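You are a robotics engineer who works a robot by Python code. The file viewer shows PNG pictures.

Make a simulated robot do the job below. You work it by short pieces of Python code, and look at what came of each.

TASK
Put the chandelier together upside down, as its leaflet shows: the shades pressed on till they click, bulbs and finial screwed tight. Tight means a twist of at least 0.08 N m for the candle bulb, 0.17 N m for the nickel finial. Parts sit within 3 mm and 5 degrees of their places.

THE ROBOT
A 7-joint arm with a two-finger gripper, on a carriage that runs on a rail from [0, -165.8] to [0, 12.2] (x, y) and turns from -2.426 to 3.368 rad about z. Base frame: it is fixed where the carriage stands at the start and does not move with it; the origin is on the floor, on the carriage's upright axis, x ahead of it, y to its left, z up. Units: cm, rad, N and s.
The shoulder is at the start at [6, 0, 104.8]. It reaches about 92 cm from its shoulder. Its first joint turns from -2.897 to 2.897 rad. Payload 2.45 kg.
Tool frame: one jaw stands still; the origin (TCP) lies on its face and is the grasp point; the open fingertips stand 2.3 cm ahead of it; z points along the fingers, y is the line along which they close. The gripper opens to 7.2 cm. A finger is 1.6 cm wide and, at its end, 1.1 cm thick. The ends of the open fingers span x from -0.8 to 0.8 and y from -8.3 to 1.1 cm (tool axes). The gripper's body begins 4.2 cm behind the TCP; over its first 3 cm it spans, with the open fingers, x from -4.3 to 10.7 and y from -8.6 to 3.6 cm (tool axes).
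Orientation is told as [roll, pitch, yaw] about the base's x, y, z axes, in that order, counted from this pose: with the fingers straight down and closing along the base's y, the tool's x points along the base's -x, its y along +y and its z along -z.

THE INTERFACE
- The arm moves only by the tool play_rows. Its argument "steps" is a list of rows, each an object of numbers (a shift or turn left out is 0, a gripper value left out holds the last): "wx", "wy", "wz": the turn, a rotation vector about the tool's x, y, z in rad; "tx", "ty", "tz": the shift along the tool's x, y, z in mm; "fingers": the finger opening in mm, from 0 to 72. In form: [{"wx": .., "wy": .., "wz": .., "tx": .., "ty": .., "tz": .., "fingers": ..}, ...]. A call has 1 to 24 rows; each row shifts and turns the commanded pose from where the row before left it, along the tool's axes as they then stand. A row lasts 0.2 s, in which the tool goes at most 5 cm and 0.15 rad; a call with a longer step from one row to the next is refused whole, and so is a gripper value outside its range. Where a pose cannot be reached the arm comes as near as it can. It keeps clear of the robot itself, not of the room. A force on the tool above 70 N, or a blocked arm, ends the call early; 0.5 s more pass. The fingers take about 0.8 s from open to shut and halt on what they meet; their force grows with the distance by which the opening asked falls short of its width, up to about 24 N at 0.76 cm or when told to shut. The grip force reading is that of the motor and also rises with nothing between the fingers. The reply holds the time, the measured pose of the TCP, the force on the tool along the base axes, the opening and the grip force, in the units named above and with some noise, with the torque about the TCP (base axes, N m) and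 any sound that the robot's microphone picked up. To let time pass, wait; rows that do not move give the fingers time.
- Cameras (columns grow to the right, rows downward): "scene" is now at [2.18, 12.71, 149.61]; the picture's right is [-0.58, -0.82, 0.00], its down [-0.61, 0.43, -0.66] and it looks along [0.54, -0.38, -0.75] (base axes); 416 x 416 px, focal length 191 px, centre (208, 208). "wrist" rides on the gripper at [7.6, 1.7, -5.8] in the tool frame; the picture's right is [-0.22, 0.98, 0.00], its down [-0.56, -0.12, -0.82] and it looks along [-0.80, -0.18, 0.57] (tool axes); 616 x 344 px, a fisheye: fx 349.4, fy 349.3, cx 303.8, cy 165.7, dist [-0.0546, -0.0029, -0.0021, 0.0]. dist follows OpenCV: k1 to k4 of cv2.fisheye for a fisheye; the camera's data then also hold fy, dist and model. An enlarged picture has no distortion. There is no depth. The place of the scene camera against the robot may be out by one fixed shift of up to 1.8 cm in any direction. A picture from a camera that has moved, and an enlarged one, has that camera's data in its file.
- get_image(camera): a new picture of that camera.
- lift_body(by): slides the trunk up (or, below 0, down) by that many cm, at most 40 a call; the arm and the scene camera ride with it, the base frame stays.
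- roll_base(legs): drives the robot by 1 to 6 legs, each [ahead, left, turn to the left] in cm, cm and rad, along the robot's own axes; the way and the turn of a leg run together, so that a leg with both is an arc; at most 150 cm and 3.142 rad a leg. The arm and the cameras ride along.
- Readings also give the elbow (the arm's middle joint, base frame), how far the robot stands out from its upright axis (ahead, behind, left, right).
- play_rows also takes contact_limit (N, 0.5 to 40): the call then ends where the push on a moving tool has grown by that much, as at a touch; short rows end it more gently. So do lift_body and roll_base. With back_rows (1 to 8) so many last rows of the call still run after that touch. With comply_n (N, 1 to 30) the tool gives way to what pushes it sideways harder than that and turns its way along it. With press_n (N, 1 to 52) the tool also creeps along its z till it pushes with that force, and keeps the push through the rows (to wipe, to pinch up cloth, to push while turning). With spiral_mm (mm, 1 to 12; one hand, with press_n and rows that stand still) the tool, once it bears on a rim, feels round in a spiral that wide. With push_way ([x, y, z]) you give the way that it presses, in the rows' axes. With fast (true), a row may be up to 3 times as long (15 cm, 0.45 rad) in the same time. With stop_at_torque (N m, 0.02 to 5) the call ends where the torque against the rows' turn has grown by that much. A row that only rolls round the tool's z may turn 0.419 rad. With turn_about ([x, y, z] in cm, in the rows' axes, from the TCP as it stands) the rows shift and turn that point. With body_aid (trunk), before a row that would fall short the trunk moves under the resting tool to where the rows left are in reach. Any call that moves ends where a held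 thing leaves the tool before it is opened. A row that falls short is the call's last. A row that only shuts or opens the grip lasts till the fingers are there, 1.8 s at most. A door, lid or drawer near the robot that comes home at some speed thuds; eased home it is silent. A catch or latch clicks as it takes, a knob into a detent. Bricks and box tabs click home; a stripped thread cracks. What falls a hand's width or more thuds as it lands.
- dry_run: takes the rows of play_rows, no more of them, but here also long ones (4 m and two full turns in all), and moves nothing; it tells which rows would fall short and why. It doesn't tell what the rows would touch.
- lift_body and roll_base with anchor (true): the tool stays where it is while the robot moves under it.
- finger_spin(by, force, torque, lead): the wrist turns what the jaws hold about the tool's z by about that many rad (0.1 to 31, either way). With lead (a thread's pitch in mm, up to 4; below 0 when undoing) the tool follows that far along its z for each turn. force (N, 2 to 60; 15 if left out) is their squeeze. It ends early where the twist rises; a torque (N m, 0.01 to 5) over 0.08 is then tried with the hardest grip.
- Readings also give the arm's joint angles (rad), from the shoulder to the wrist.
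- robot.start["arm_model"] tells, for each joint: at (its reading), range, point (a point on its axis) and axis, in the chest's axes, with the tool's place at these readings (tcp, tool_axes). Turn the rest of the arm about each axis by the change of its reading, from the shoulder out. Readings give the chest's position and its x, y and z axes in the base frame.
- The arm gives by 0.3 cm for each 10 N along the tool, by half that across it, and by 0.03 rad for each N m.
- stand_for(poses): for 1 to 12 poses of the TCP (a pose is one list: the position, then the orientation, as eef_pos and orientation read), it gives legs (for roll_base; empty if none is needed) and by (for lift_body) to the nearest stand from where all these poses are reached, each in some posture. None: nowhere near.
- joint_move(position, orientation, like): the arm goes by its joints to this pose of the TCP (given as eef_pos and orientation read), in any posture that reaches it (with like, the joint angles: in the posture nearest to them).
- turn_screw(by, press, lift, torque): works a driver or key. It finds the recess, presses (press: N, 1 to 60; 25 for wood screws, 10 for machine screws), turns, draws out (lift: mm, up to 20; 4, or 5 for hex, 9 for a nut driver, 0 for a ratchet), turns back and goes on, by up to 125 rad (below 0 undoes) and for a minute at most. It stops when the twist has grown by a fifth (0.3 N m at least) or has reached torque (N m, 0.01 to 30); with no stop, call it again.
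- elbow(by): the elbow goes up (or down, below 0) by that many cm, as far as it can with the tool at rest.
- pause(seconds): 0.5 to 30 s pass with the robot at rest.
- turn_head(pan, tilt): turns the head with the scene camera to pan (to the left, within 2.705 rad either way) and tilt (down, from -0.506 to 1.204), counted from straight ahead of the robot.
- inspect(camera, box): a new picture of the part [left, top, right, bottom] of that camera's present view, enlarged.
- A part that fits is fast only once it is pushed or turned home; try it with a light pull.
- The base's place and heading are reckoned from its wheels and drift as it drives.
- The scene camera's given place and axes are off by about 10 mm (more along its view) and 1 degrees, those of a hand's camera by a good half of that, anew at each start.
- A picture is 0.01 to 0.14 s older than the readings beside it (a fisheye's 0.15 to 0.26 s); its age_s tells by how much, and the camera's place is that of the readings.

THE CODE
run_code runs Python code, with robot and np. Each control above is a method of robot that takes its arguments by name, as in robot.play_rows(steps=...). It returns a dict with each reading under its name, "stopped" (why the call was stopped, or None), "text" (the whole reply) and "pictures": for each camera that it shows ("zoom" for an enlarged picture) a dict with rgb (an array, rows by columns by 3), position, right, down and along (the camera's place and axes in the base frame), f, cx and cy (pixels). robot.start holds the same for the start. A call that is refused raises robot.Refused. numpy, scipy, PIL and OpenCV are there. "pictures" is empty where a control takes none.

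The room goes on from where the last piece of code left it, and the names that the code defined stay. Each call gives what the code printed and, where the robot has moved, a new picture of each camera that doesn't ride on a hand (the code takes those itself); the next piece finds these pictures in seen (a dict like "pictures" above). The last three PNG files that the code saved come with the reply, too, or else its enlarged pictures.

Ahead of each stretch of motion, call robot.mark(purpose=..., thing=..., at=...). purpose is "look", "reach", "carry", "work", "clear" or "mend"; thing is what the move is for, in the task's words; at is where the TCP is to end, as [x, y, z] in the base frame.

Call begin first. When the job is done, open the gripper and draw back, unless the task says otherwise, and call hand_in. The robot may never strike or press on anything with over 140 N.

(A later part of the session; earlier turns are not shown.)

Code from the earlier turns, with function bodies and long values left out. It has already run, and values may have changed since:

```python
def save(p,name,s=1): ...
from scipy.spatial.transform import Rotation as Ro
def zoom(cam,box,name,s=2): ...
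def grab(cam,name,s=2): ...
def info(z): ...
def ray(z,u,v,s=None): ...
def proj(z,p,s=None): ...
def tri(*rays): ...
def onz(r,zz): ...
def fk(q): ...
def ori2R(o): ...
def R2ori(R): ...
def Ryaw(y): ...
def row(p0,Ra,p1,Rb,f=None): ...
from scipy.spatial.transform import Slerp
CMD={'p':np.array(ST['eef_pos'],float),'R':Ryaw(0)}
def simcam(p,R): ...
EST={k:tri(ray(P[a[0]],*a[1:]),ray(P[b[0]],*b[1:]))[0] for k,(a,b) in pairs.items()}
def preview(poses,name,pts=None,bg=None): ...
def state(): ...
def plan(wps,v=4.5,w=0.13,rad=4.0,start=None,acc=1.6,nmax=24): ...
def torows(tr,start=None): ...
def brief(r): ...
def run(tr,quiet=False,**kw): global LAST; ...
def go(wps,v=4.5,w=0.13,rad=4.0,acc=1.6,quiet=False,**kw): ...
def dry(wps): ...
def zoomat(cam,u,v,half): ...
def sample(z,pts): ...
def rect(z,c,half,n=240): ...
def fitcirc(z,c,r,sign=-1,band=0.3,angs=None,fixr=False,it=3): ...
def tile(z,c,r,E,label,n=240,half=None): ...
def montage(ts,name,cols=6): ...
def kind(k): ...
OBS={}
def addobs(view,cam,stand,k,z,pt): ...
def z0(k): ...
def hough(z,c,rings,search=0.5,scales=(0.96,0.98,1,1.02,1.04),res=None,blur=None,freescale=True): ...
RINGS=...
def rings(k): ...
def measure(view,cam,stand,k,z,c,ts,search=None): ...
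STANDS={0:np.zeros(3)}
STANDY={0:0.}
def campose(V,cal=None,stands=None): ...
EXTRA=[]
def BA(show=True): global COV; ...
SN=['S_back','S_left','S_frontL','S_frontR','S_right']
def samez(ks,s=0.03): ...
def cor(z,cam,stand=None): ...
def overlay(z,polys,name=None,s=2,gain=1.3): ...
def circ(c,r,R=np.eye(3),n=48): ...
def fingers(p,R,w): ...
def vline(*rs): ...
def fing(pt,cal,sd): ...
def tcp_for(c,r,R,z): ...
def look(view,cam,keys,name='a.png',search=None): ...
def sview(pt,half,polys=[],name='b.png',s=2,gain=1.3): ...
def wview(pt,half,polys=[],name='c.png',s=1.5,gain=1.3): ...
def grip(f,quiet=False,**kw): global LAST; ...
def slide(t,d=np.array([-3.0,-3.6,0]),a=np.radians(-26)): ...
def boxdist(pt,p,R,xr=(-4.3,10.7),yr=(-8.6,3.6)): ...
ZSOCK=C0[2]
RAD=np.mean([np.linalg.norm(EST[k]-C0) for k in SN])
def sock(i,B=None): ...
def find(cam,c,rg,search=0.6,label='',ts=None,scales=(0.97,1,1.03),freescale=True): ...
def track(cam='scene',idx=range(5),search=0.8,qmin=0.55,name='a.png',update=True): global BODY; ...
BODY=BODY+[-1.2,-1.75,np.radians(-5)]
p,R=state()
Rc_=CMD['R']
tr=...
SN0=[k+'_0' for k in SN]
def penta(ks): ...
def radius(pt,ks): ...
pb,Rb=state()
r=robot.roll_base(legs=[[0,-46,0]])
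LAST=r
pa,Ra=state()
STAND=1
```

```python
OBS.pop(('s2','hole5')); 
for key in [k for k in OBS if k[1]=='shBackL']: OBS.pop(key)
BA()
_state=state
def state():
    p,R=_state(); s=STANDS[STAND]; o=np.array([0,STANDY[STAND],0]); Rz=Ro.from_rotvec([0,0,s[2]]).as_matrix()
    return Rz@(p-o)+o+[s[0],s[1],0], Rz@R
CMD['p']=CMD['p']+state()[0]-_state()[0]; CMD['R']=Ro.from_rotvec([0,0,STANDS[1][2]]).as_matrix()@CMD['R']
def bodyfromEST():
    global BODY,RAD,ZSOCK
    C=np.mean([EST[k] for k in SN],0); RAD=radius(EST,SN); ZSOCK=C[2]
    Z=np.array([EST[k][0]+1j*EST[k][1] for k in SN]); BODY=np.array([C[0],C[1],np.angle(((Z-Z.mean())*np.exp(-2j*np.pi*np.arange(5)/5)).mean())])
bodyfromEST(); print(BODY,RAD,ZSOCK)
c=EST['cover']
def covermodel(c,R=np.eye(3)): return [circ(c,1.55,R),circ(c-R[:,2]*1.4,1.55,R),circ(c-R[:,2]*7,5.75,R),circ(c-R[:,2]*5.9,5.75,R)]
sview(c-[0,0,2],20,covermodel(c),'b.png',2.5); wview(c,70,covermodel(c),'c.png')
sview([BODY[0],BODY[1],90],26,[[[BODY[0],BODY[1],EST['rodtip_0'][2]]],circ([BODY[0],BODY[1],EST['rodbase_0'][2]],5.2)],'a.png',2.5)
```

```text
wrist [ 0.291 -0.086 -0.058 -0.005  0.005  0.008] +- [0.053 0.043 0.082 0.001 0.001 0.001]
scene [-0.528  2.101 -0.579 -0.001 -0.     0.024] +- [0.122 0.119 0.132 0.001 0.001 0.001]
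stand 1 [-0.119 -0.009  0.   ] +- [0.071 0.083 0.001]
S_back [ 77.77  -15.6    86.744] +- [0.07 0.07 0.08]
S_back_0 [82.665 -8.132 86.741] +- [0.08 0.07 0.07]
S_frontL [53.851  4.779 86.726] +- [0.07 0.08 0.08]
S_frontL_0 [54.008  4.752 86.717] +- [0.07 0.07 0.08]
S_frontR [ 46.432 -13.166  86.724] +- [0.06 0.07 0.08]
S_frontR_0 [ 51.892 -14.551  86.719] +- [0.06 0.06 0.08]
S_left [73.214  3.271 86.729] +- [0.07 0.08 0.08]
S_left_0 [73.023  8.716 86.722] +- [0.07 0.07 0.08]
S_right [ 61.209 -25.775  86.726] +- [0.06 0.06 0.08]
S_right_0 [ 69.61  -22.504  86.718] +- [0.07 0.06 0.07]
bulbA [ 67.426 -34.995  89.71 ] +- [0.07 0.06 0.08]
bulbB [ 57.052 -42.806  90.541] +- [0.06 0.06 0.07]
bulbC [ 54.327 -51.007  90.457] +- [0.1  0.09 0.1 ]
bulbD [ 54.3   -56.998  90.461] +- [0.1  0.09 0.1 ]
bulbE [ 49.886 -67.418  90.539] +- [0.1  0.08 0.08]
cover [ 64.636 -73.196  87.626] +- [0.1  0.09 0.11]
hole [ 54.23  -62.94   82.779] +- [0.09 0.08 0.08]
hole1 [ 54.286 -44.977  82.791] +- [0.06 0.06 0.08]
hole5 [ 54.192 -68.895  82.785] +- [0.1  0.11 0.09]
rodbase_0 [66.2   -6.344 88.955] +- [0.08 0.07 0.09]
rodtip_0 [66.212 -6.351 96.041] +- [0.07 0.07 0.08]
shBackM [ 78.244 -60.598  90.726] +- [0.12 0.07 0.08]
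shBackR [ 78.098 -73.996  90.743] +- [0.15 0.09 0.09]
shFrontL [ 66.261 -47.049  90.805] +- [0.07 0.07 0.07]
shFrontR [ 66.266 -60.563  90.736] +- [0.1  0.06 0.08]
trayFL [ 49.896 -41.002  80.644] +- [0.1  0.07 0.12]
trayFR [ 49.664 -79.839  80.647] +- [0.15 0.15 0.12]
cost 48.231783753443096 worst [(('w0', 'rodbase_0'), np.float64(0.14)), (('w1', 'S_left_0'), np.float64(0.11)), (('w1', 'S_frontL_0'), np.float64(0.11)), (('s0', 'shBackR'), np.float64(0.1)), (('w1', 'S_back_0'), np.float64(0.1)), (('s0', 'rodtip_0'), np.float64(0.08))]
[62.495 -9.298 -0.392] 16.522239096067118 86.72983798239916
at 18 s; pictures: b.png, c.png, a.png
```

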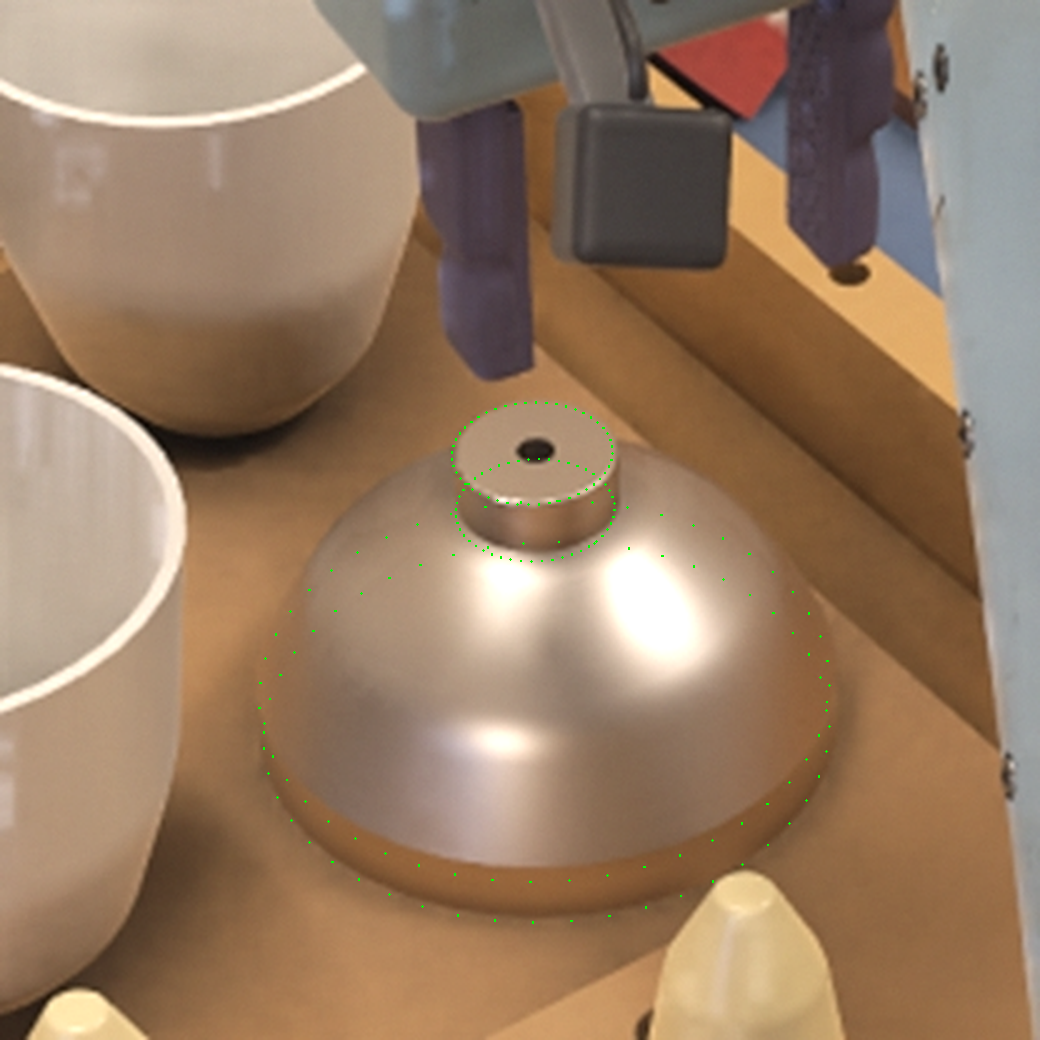

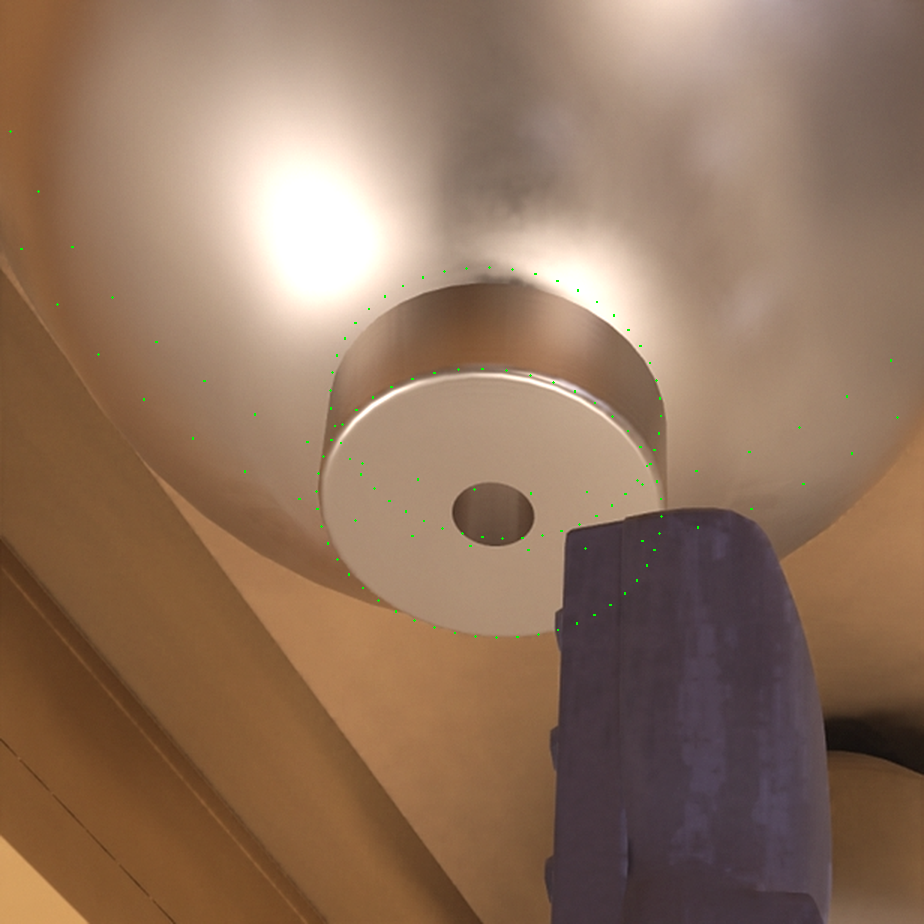

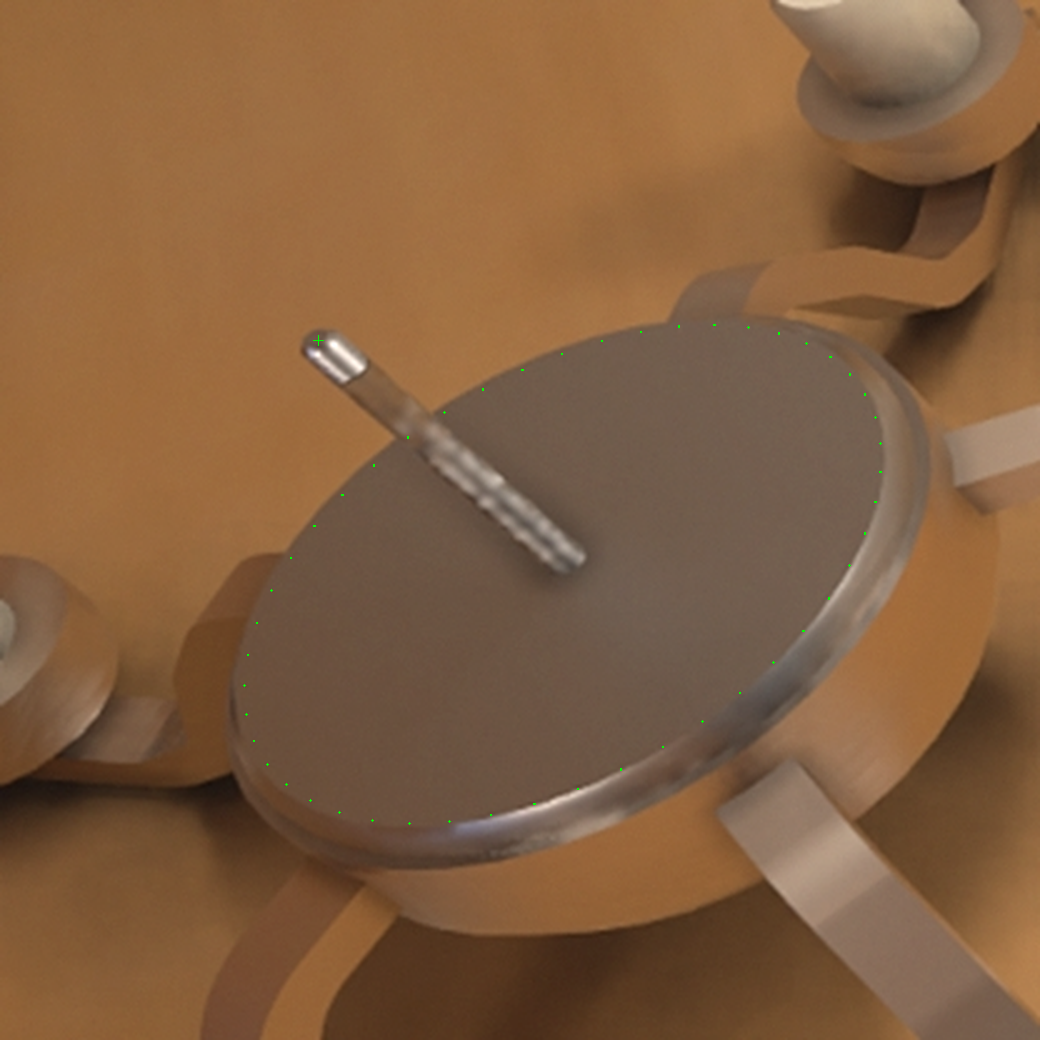

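```python
Rg=CMD['R']; g=tcp_for(EST['cover'],1.55+0.2,Rg,89.0)+[0.1,0,0]
robot.mark(purpose='reach',thing='cover (dome)',at=g.tolist())
r=go([(g+[0,0,3.5],Rg,44),(g,Rg,44)],v=2,acc=0.8,rad=2)
p,R=state(); ts=[]
c,s,q,z=find('wrist',EST['cover'],[(0.36,0,180),(1.52,0,180)],0.6,'cover',ts); print(c,s,q,'in tool',R.T@(c-p)); montage(ts,'a.png')
wview(EST['cover'],110,covermodel(EST['cover']),'c.png')
```

```text
stopped: None | time_s=19.8 ft_force=[0.7, -0.3, 0.1] ft_torque=[0.02, -0.02, 0.0] grip_width=4.4 finger_force=0.0 joint angles=[0.485, 1.007, 0.159, 1.216, -0.457, 1.093, -0.461] elbow=[38.53, -62.84, 123.25] | trunk [-53.1, 5.9] base [0.07, -46.25, 0.005]
    joints allow a turn about the tool's z of : [5.061, -2.793]
   tcp [ 65.281 -71.496  88.909] ori [ 0.004  0.002 -0.138] | cmd [ 64.967 -71.462  89.   ] [ 0.     0.    -0.133]
[ 64.586 -73.137  87.626] 0.9706202042802847 1.2600838118563387 in tool [ 0.46  -1.725  1.278]
at 20 s; pictures: scene, a.png, c.png
```

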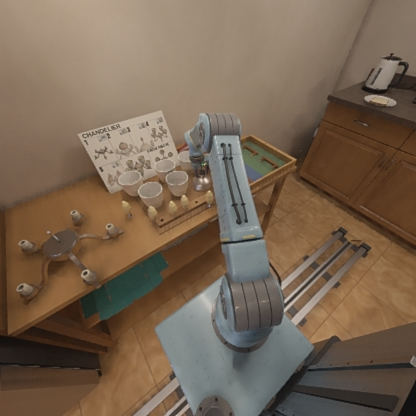

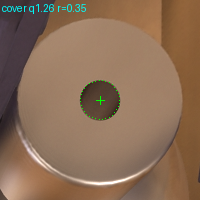

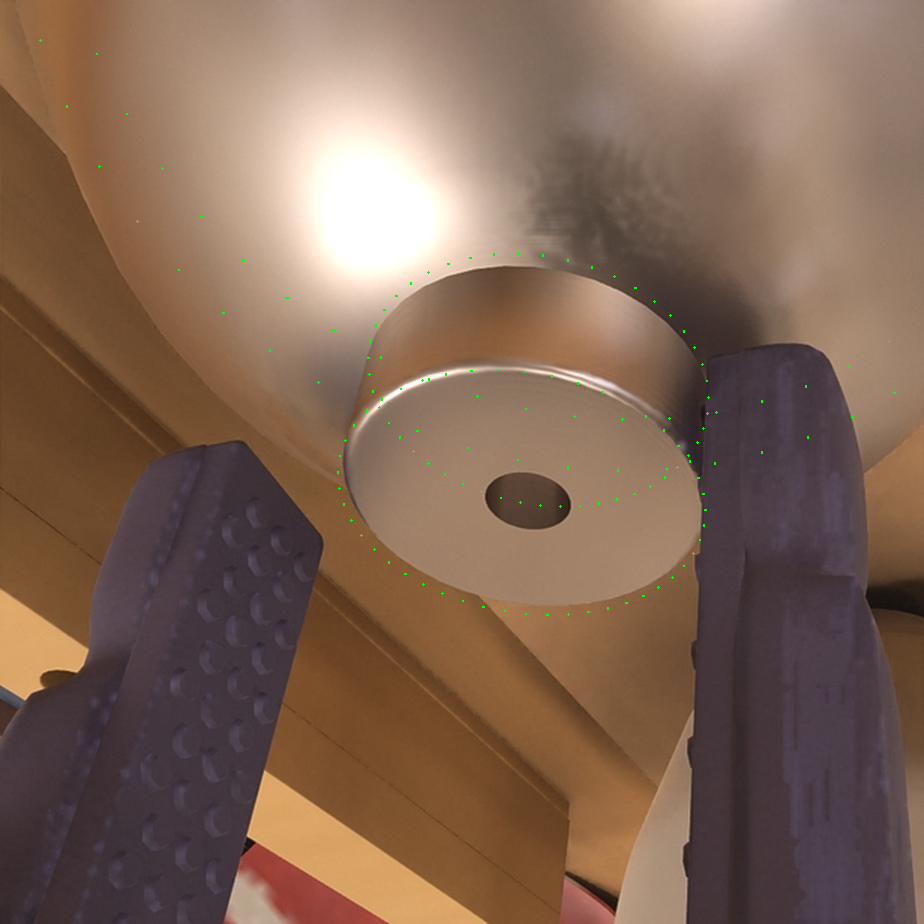

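```python
def nudge(d,n=1,R=None,**kw):
    R=CMD['R'] if R is None else R; sl=Slerp([0,1],Ro.from_matrix([CMD['R'],R]))
    return run([(CMD['p']+np.array(d,float)*(i+1)/n,sl((i+1)/n).as_matrix(),None) for i in range(n)],**kw)
d=R@np.array([0.42,-0.1,0.08]); print(d)
r=run([(CMD['p']+d,CMD['R'],None),(CMD['p']+d,CMD['R'],None),(CMD['p']+d,CMD['R'],0.)])
p2,R=state(); print(p2-p); p=p2; ts=[]
c,s,q,z=find('wrist',EST['cover'],[(0.36,0,180),(1.52,0,180)],0.6,'cover',ts); print(c,s,q,'in tool',R.T@(c-p)); montage(ts,'a.png')
HELD=R.T@(c-p); Rgrip=R; grab('wrist','w7')
```

```text
[-0.43  -0.041 -0.08 ]
stopped: None | time_s=21.1 ft_force=[0.8, -0.3, 0.6] ft_torque=[0.06, -0.01, 0.01] grip_width=3.11 finger_force=23.7 joint angles=[0.492, 0.993, 0.159, 1.248, -0.452, 1.07, -0.456] elbow=[38.01, -62.63, 124.02] | trunk [-53.1, 5.9] base [0.07, -46.26, 0.005]
    mean force : [0.07, 0.08, 0.2]
    joints allow a turn about the tool's z of : [5.061, -2.793]
   tcp [ 64.64  -71.419  88.88 ] ori [ 0.005 -0.001 -0.138] | cmd [ 64.537 -71.503  88.92 ] [ 0.     0.    -0.133]
[-0.641  0.077 -0.029]
[ 64.568 -73.091  87.626] 1.0096351154996999 1.1015724312002566 in tool [-0.157 -1.672  1.246]
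at 21 s; pictures: scene, a.png, w7.png
```

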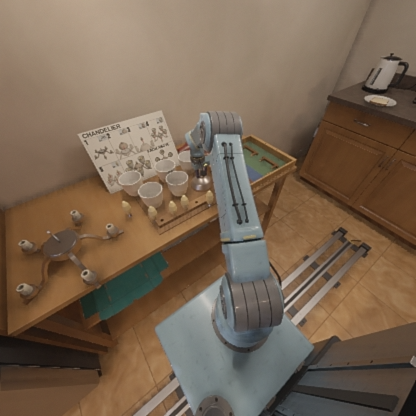

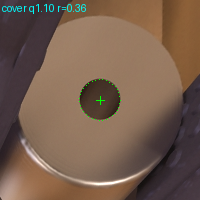

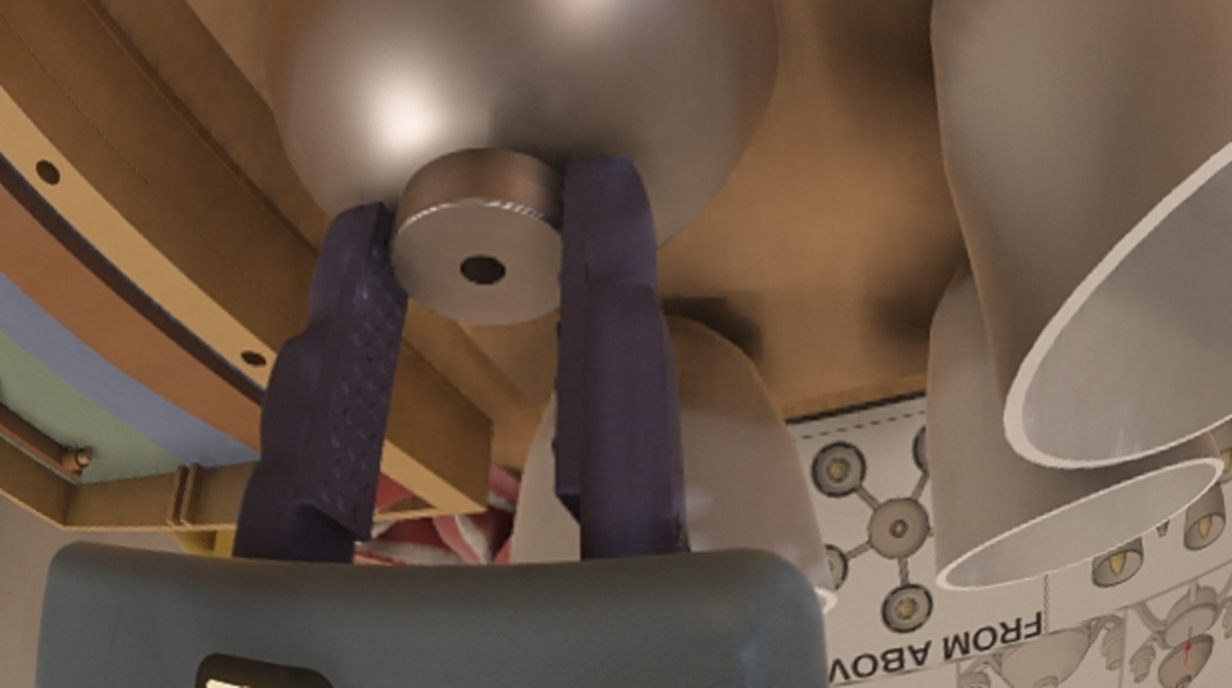

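```python
ROD=np.array([BODY[0],BODY[1],EST['rodtip_0'][2]])
Rp=Ryaw(0.2); t=ROD-Rp@HELD; t[2]=105.0
p0=CMD['p'].copy()
wp=[(p0+[0,-0.3,14],CMD['R']),(t+[0,-6,2.0],Rp),(t,Rp)]
if dry(wp):
    robot.mark(purpose='carry',thing='cover (dome) onto the rod',at=[t[0],t[1],96.4])
    r=go(wp,rad=[3.5,4],acc=1.2)
p,R=state(); ts=[]
c,s,q,z=find('wrist',p+R@HELD,[(0.36,0,180),(1.52,0,180)],0.6,'cover',ts); print(c,s,q,'in tool',R.T@(c-p))
c,s,q,z=find('scene',p+R@HELD,[(0.36,0,180),(1.52,0,180)],0.6,'cover',ts); print(c,s,q,'in tool',R.T@(c-p)); print(ROD)
track('wrist',[0,1],update=False,name=None)
montage(ts,'a.png')
sview(ROD,40,covermodel(p+R@HELD)+[[ROD]]+fingers(p,R,3.11),'b.png',2.5); grab('wrist','w8')
```

```text
every row is in reach
stopped: None | time_s=25.8 ft_force=[0.0, -0.6, -1.2] ft_torque=[0.01, 0.02, 0.01] grip_width=3.11 finger_force=24.0 joint angles=[-0.529, 0.972, 0.208, 0.763, -0.689, 1.7, -0.042] elbow=[36.03, -27.72, 124.77] | trunk [-53.1, 5.9] base [0.07, -46.26, 0.005]
    joints allow a turn about the tool's z of : [4.189, -2.967]
   tcp [ 62.203  -7.579 105.383] ori [ 0.003 -0.001  0.198] | cmd [ 62.009  -7.691 105.   ] [0.  0.  0.2]
[ 62.695  -9.168 104.132] 1.0364238831776147 1.1707416193589704 in tool [-0.168 -1.658  1.246]
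[ 62.686  -9.424 104.132] 1.00067420024082 1.0974446273990806 in tool [-0.109 -1.908  1.245]
[62.495 -9.298 96.041]
too few {1: array([73.102,  3.508, 86.73 ])}
at 26 s; pictures: scene, a.png, b.png, w8.png
```

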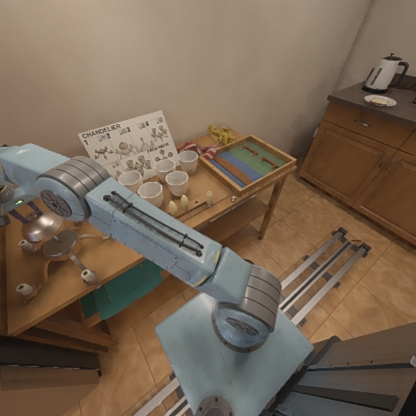

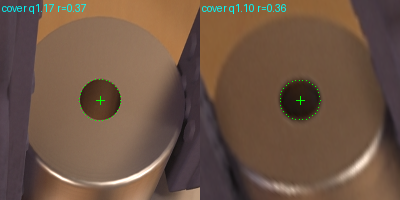

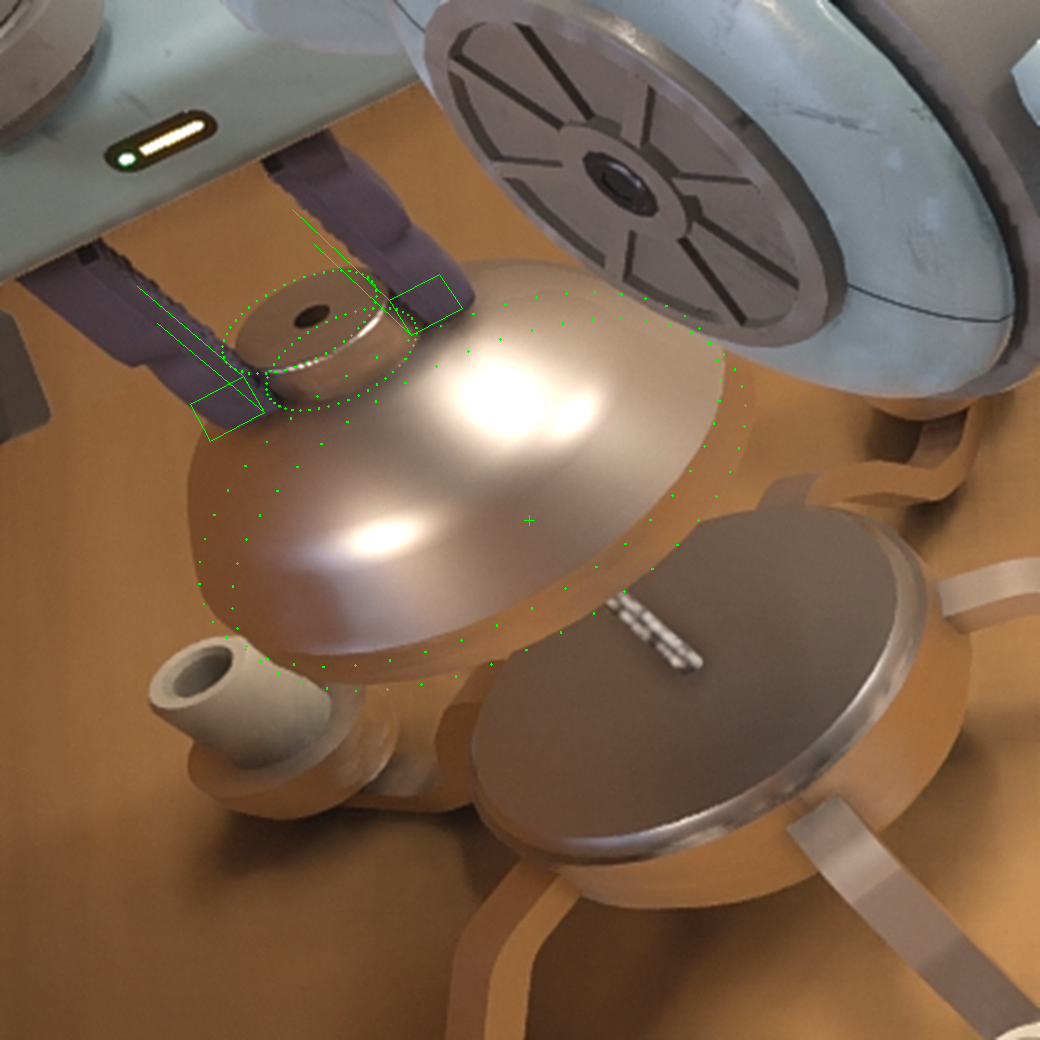

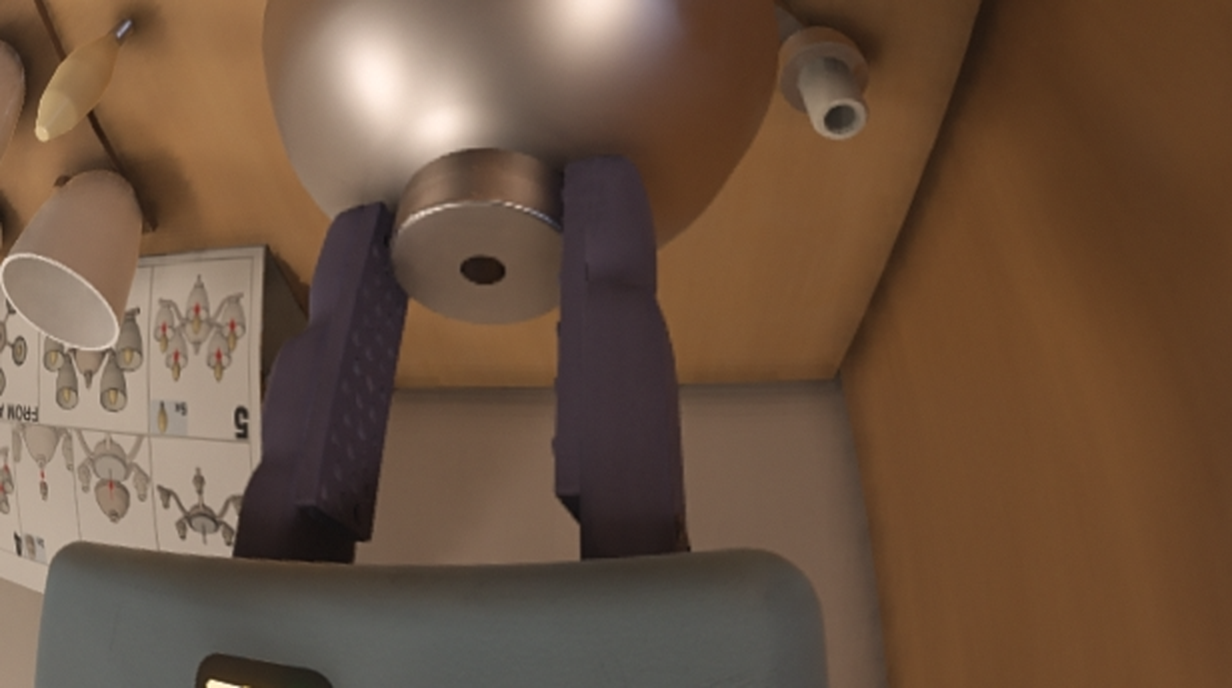

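```python
def chk_cover():
    p,R=state(); ts=[]
    c,s,q,z=find('scene',p+R@HELD,[(0.36,0,180),(1.52,0,180)],0.6,'cover',ts); print('scene: hole-rod',c-ROD,q,'kin',p+R@HELD-ROD)
    c,s,q,z=find('wrist',sock(1),RINGS['S_'],0.6,'S1',ts); print('wrist: hole-rod',p+R@HELD-ROD-(c-sock(1)),q); montage(ts,'a.png')
r=go([(CMD['p']+[-0.2,0.12,-4.9],Rp)],v=0.5,acc=0.5,contact_limit=4)
chk_cover()
```

```text
stopped: None | time_s=28.5 ft_force=[0.2, -0.9, -0.7] ft_torque=[0.02, -0.01, 0.05] grip_width=3.11 finger_force=23.7 joint angles=[-0.504, 1.0, 0.26, 0.873, -0.674, 1.536, 0.065] elbow=[37.37, -28.18, 123.84] | trunk [-53.1, 5.9] base [0.07, -46.25, 0.005]
    joints allow a turn about the tool's z of : [4.189, -3.142]
   tcp [ 62.054  -7.407 100.172] ori [0.002 0.001 0.196] | cmd [ 61.809  -7.571 100.1  ] [0.  0.  0.2]
scene: hole-rod [0.294 0.185 2.881] 1.053661932413455 kin [0.037 0.285 2.881]
wrist: hole-rod [0.338 0.293 2.881] 1.0450434582398882
at 28 s; pictures: scene, a.png
```

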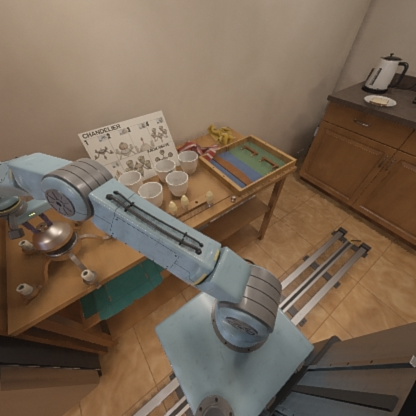

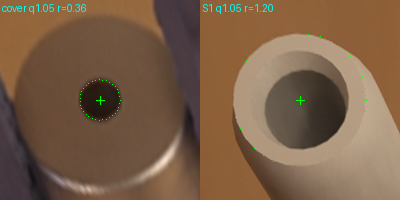

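```python
LOG=[([0.944,0.387,0.302,1.873,-0.424,1.052,-1.056],[40.998,-29.966,105.83],[41,-30,106],0),
([0.421,1.021,0.229,1.141,-0.555,1.178,-0.754],[68.439,-20.024,90.505],[68.744,-19.792,90.5],0),
([0.412,1.126,0.218,1.126,-0.538,1.07,-0.709],[68.747,-19.898,83.926],[69.017,-19.863,84.2],0),
([0.412,1.126,0.218,1.126,-0.539,1.07,-0.709],[68.74,-19.943,83.98],[69.017,-19.863,84.2],0),
([0.469,1.019,0.194,1.374,-0.471,0.895,-0.429],[63.577,-21.588,84.11],[63.184+.277,-21.855+.08,84.2],0),
([0.499,0.984,0.168,1.454,-0.426,0.84,-0.342],[61.152,-23.231,84.018],[60.841+.277,-23.528+.08,84.2],0),
([0.522,0.805,0.176,1.41,-0.452,1.101,-0.469],[60.928,-24.238,96.005],[60.777,-24.42,96.22],0),
([0.522,0.805,0.176,1.41,-0.452,1.101,-0.469],[61.107-.119,-70.455,96.005],[60.777,-70.62,96.22],-46.2),
([0.485,1.007,0.159,1.216,-0.457,1.093,-0.461],[65.281,-71.496,88.909],[64.984,-71.45,89.17],-46.2),
([0.492,0.993,0.159,1.248,-0.452,1.07,-0.456],[64.64,-71.419,88.88],[64.554,-71.49,89.09],-46.2),
([-0.529,0.972,0.208,0.763,-0.689,1.7,-0.042],[62.203,-7.579,105.383],[62.026,-7.68,105.17],-46.2),
([-0.504,1.0,0.26,0.873,-0.674,1.536,0.065],[62.054,-7.407,100.172],[61.826,-7.56,100.27],-46.2)]
for q,m,c,y in LOG:
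    p,R,_=fk(q); p=p+[0,y,104.8]; print('fk-cmd',p-c,' cam-fk',m-p,R2ori(R))
print(LAST['text'])
```

```text
fk-cmd [-0.005 -0.029 -0.265]  cam-fk [0.003 0.063 0.095] [-0.001 -0.003  0.198]
fk-cmd [-0.28  -0.309 -0.099]  cam-fk [-0.025  0.077  0.104] [-0.001  0.     0.258]
fk-cmd [-0.232 -0.168 -0.318]  cam-fk [-0.038  0.133  0.044] [-0.     0.     0.258]
fk-cmd [-0.234 -0.182 -0.318]  cam-fk [-0.043  0.102  0.098] [-0.001  0.001  0.259]
fk-cmd [ 0.137  0.175 -0.129]  cam-fk [-0.021  0.012  0.039] [ 0.001 -0.004 -0.003]
fk-cmd [ 0.012  0.256 -0.098]  cam-fk [ 0.022 -0.039 -0.084] [ 0.004 -0.    -0.127]
fk-cmd [ 0.104  0.01  -0.222]  cam-fk [0.047 0.172 0.007] [ 0.002 -0.001 -0.137]
fk-cmd [ 0.104  0.01  -0.222]  cam-fk [0.107 0.155 0.007] [ 0.002 -0.001 -0.137]
fk-cmd [ 0.236  0.016 -0.356]  cam-fk [ 0.061 -0.062  0.095] [ 0.005  0.002 -0.137]
fk-cmd [ 0.032 -0.05  -0.27 ]  cam-fk [0.054 0.121 0.06 ] [ 0.004  0.    -0.136]
fk-cmd [0.249 0.038 0.082]  cam-fk [-0.072  0.063  0.131] [ 0.003 -0.001  0.198]
fk-cmd [ 0.288  0.061 -0.173]  cam-fk [-0.06   0.092  0.075] [0.003 0.001 0.195]
time_s: 28.5
eef_pos: [62.05, -7.37, 100.16]
orientation: [0.004, -0.001, 0.196]
ft_force: [0.2, -0.9, -0.7]
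ft_torque: [0.02, -0.01, 0.05]
grip_width: 3.11
finger_force: 23.7
joint angles: [-0.504, 1.0, 0.26, 0.873, -0.674, 1.536, 0.065]
elbow: [37.37, -28.18, 123.84]
joints allow a turn about the tool's z of: [4.189, -3.142]
trunk travel left (down, up): [-53.1, 5.9]
robot x, y, heading: [0.07, -46.25, 0.005]
stands out: [67.5, 22.8, 79.4, 140.6]
chest position: [0.02, -46.33, 104.73]
chest axes: [[1.0, 0.0015, 0.0], [-0.0015, 1.0, 0.0], [0.0, 0.0, 1.0]]
head pan, tilt: [-0.613, 0.85]
at 28 s; pictures: none, as the robot has not moved
```

```python
a=CMD['p']+[-0.24,-0.18,-0.6]; b=a.copy(); b[2]=96.0
r=go([(a,Rp),(b,Rp)],v=0.3,acc=0.5,rad=0.1,contact_limit=4)
chk_cover(); grab('wrist','w9')
```

```text
stopped: stopped in row 8: the force on the tool changed by as much as was asked; the commanded pose now lies on the row's line, as far along as the tool got | time_s=30.5 ft_force=[0.0, -0.4, -1.0] ft_torque=[0.03, 0.01, -0.03] grip_width=3.11 finger_force=24.4 joint angles=[-0.497, 0.998, 0.262, 0.927, -0.654, 1.47, 0.098] elbow=[37.13, -27.84, 123.71] | trunk [-53.2, 5.8] base [0.07, -46.26, 0.005]
    joints allow a turn about the tool's z of : [4.189, -3.142]
    stopped in row 8 : the force on the tool changed by as much as was asked; the commanded pose now lies on the row's line, as far along as the tool got
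   tcp [61.655 -7.634 98.533] ori [0.002 0.001 0.195] | cmd [61.569 -7.751 96.   ] [0.  0.  0.2]
scene: hole-rod [0.056 0.007 1.243] 1.1111095054553422 kin [-0.363  0.056  1.243]
wrist: hole-rod [0.036 0.171 1.243] 1.0929065393181172
at 31 s; pictures: scene, a.png, w9.png
```

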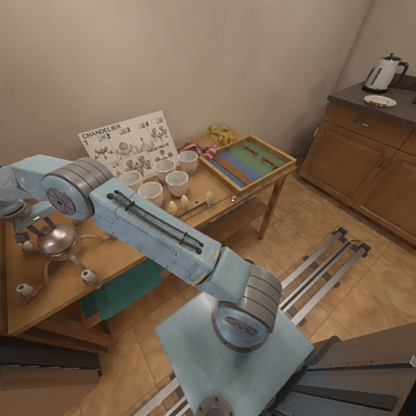

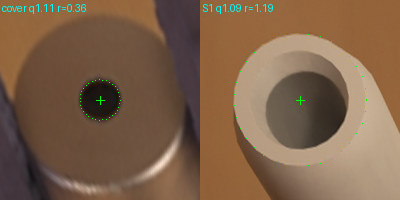

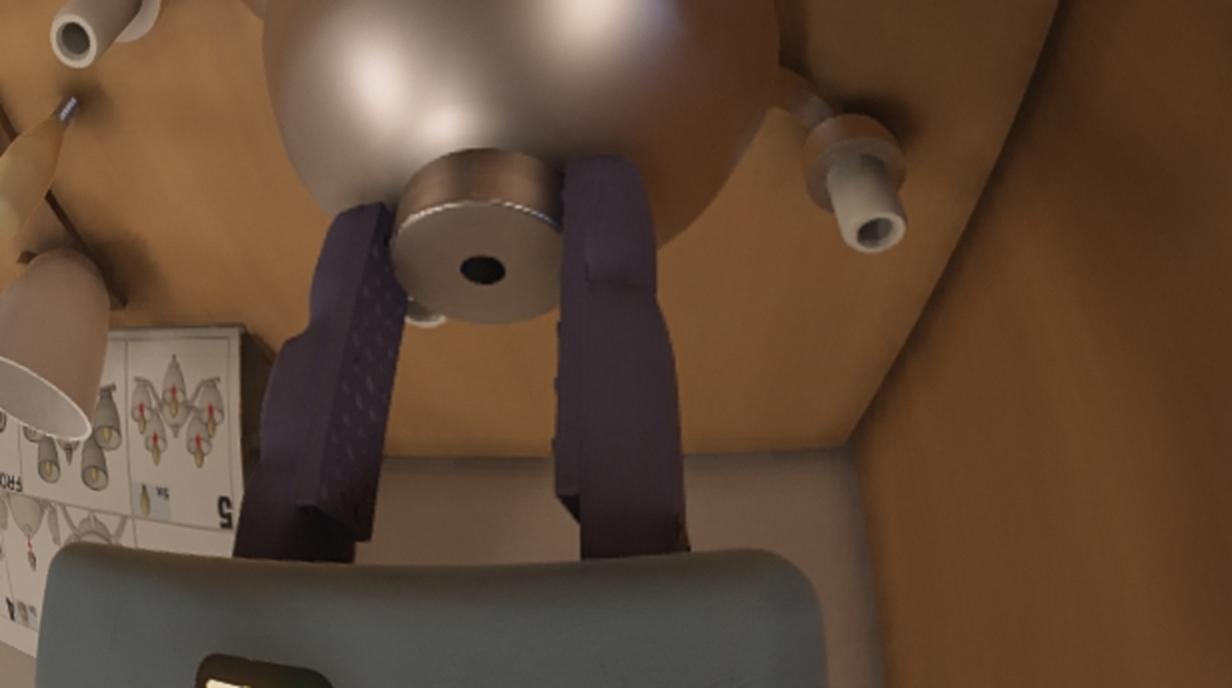

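```python
def handerr(items,name='a.png'):
    """true hand place minus reported, from known landmarks in the wrist view"""
    A=np.zeros((3,3));b=np.zeros(3);ts=[];L=[]
    for X,rg in items:
        c,s,q,z=find('wrist',X,rg,0.8,'',ts)
        if c is None or q<0.6: continue
        d=c-z['position']; d/=np.linalg.norm(d); M=np.eye(3)-np.outer(d,d); A+=M; b+=M@(X-c); L.append((M,X-c)); print('  seen-known',c-X,round(s,3),round(q,2))
    e=np.linalg.solve(A+0.02*np.eye(3),b); print('hand error',e,[np.round(np.linalg.norm(M@(v-e)),2) for M,v in L])
    if name: montage(ts,name)
    return e
e=handerr([(sock(1),RINGS['S_']),(sock(4),RINGS['S_'])])
p,R=state(); print('hole-rod',p+e+R@HELD-ROD, 'alt',p+e+R@np.array([0.12,-1.555,1.0])-ROD)
track(update=False,name=None)
z=wview(p+R@HELD,40,[],'c.png',1.5,3.0)
z=sview(ROD-[0,0,4],32,covermodel(p+R@HELD+[0.42,-0.05,0])+[[ROD]],'b.png',2.5)
```

```text
seen-known [-0.4   -0.118  0.   ] 0.993 1.23
  seen-known [-0.354  0.238  0.   ] 0.993 1.13
hand error [0.235 0.003 0.195] [np.float64(0.03), np.float64(0.04)]
hole-rod [-0.127  0.06   1.438] alt [-0.422  0.121  1.685]
scene body [62.474 -9.264] -22.504277644791742 change [-0.021  0.034] -0.05360503707486618 used [2, 3] res [ 0.    0.01 -0.   -0.01]
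at 31 s; pictures: a.png, c.png, b.png
```

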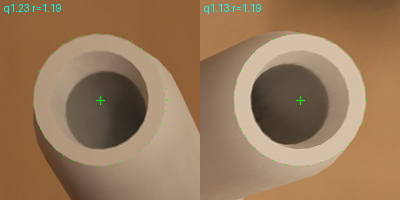

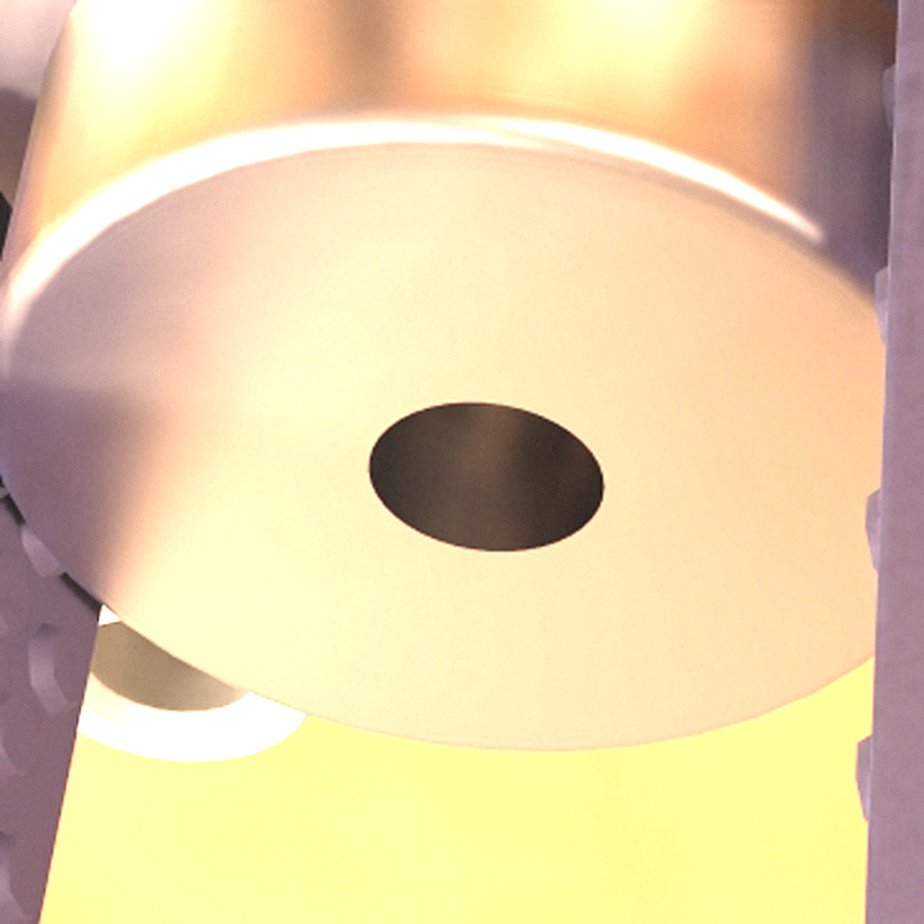

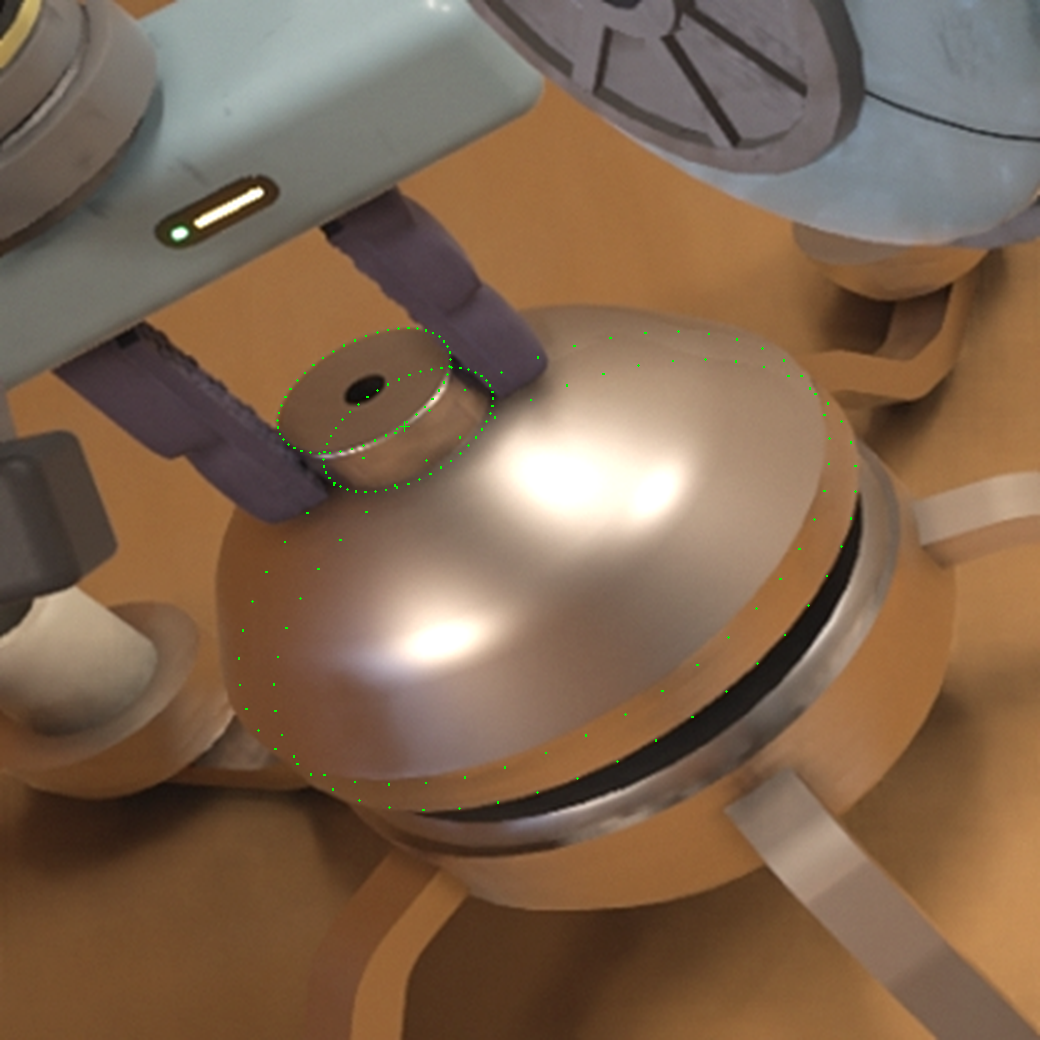

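```python
CMD['R']=Rp
nudge([0.22,-0.07,0.03],quiet=True)
def press(n,spiral=None,rows=3,**kw):
    global LAST
    if spiral: kw['spiral_mm']=spiral
    r=robot.play_rows(steps=[{'tz':0.0}]*rows,press_n=n,**kw); LAST=r; brief(r); CMD['p']=state()[0]; return r
r=press(6,4)
p,R=state(); grab('wrist','w10')
z=sview(ROD-[0,0,4],32,[[ROD]],'b.png',2.5)
```

```text
stopped: stopped in row 3: it sank and bears again, or is held from two sides; the commanded pose is now the measured one | time_s=35.2 ft_force=[-1.4, 0.5, 0.2] ft_torque=[0.08, -0.05, 0.03] grip_width=3.06 finger_force=23.8 joint angles=[-0.496, 0.984, 0.265, 1.028, -0.637, 1.307, 0.161] elbow=[37.17, -28.37, 124.18] | trunk [-53.2, 5.8] base [0.07, -46.26, 0.005]
    mean force : [-2.26, 0.19, 1.3]
    joints allow a turn about the tool's z of : [4.363, -3.316]
    the tool went since the first touch : [-0.29, -0.01, -2.22]
    stopped in row 3 : it sank and bears again, or is held from two sides; the commanded pose is now the measured one
   tcp [61.512 -7.498 96.492] ori [ 0.    -0.057  0.229] | cmd [61.875 -7.704 98.563] [0.  0.  0.2]
at 35 s; pictures: scene, w10.png, b.png
```

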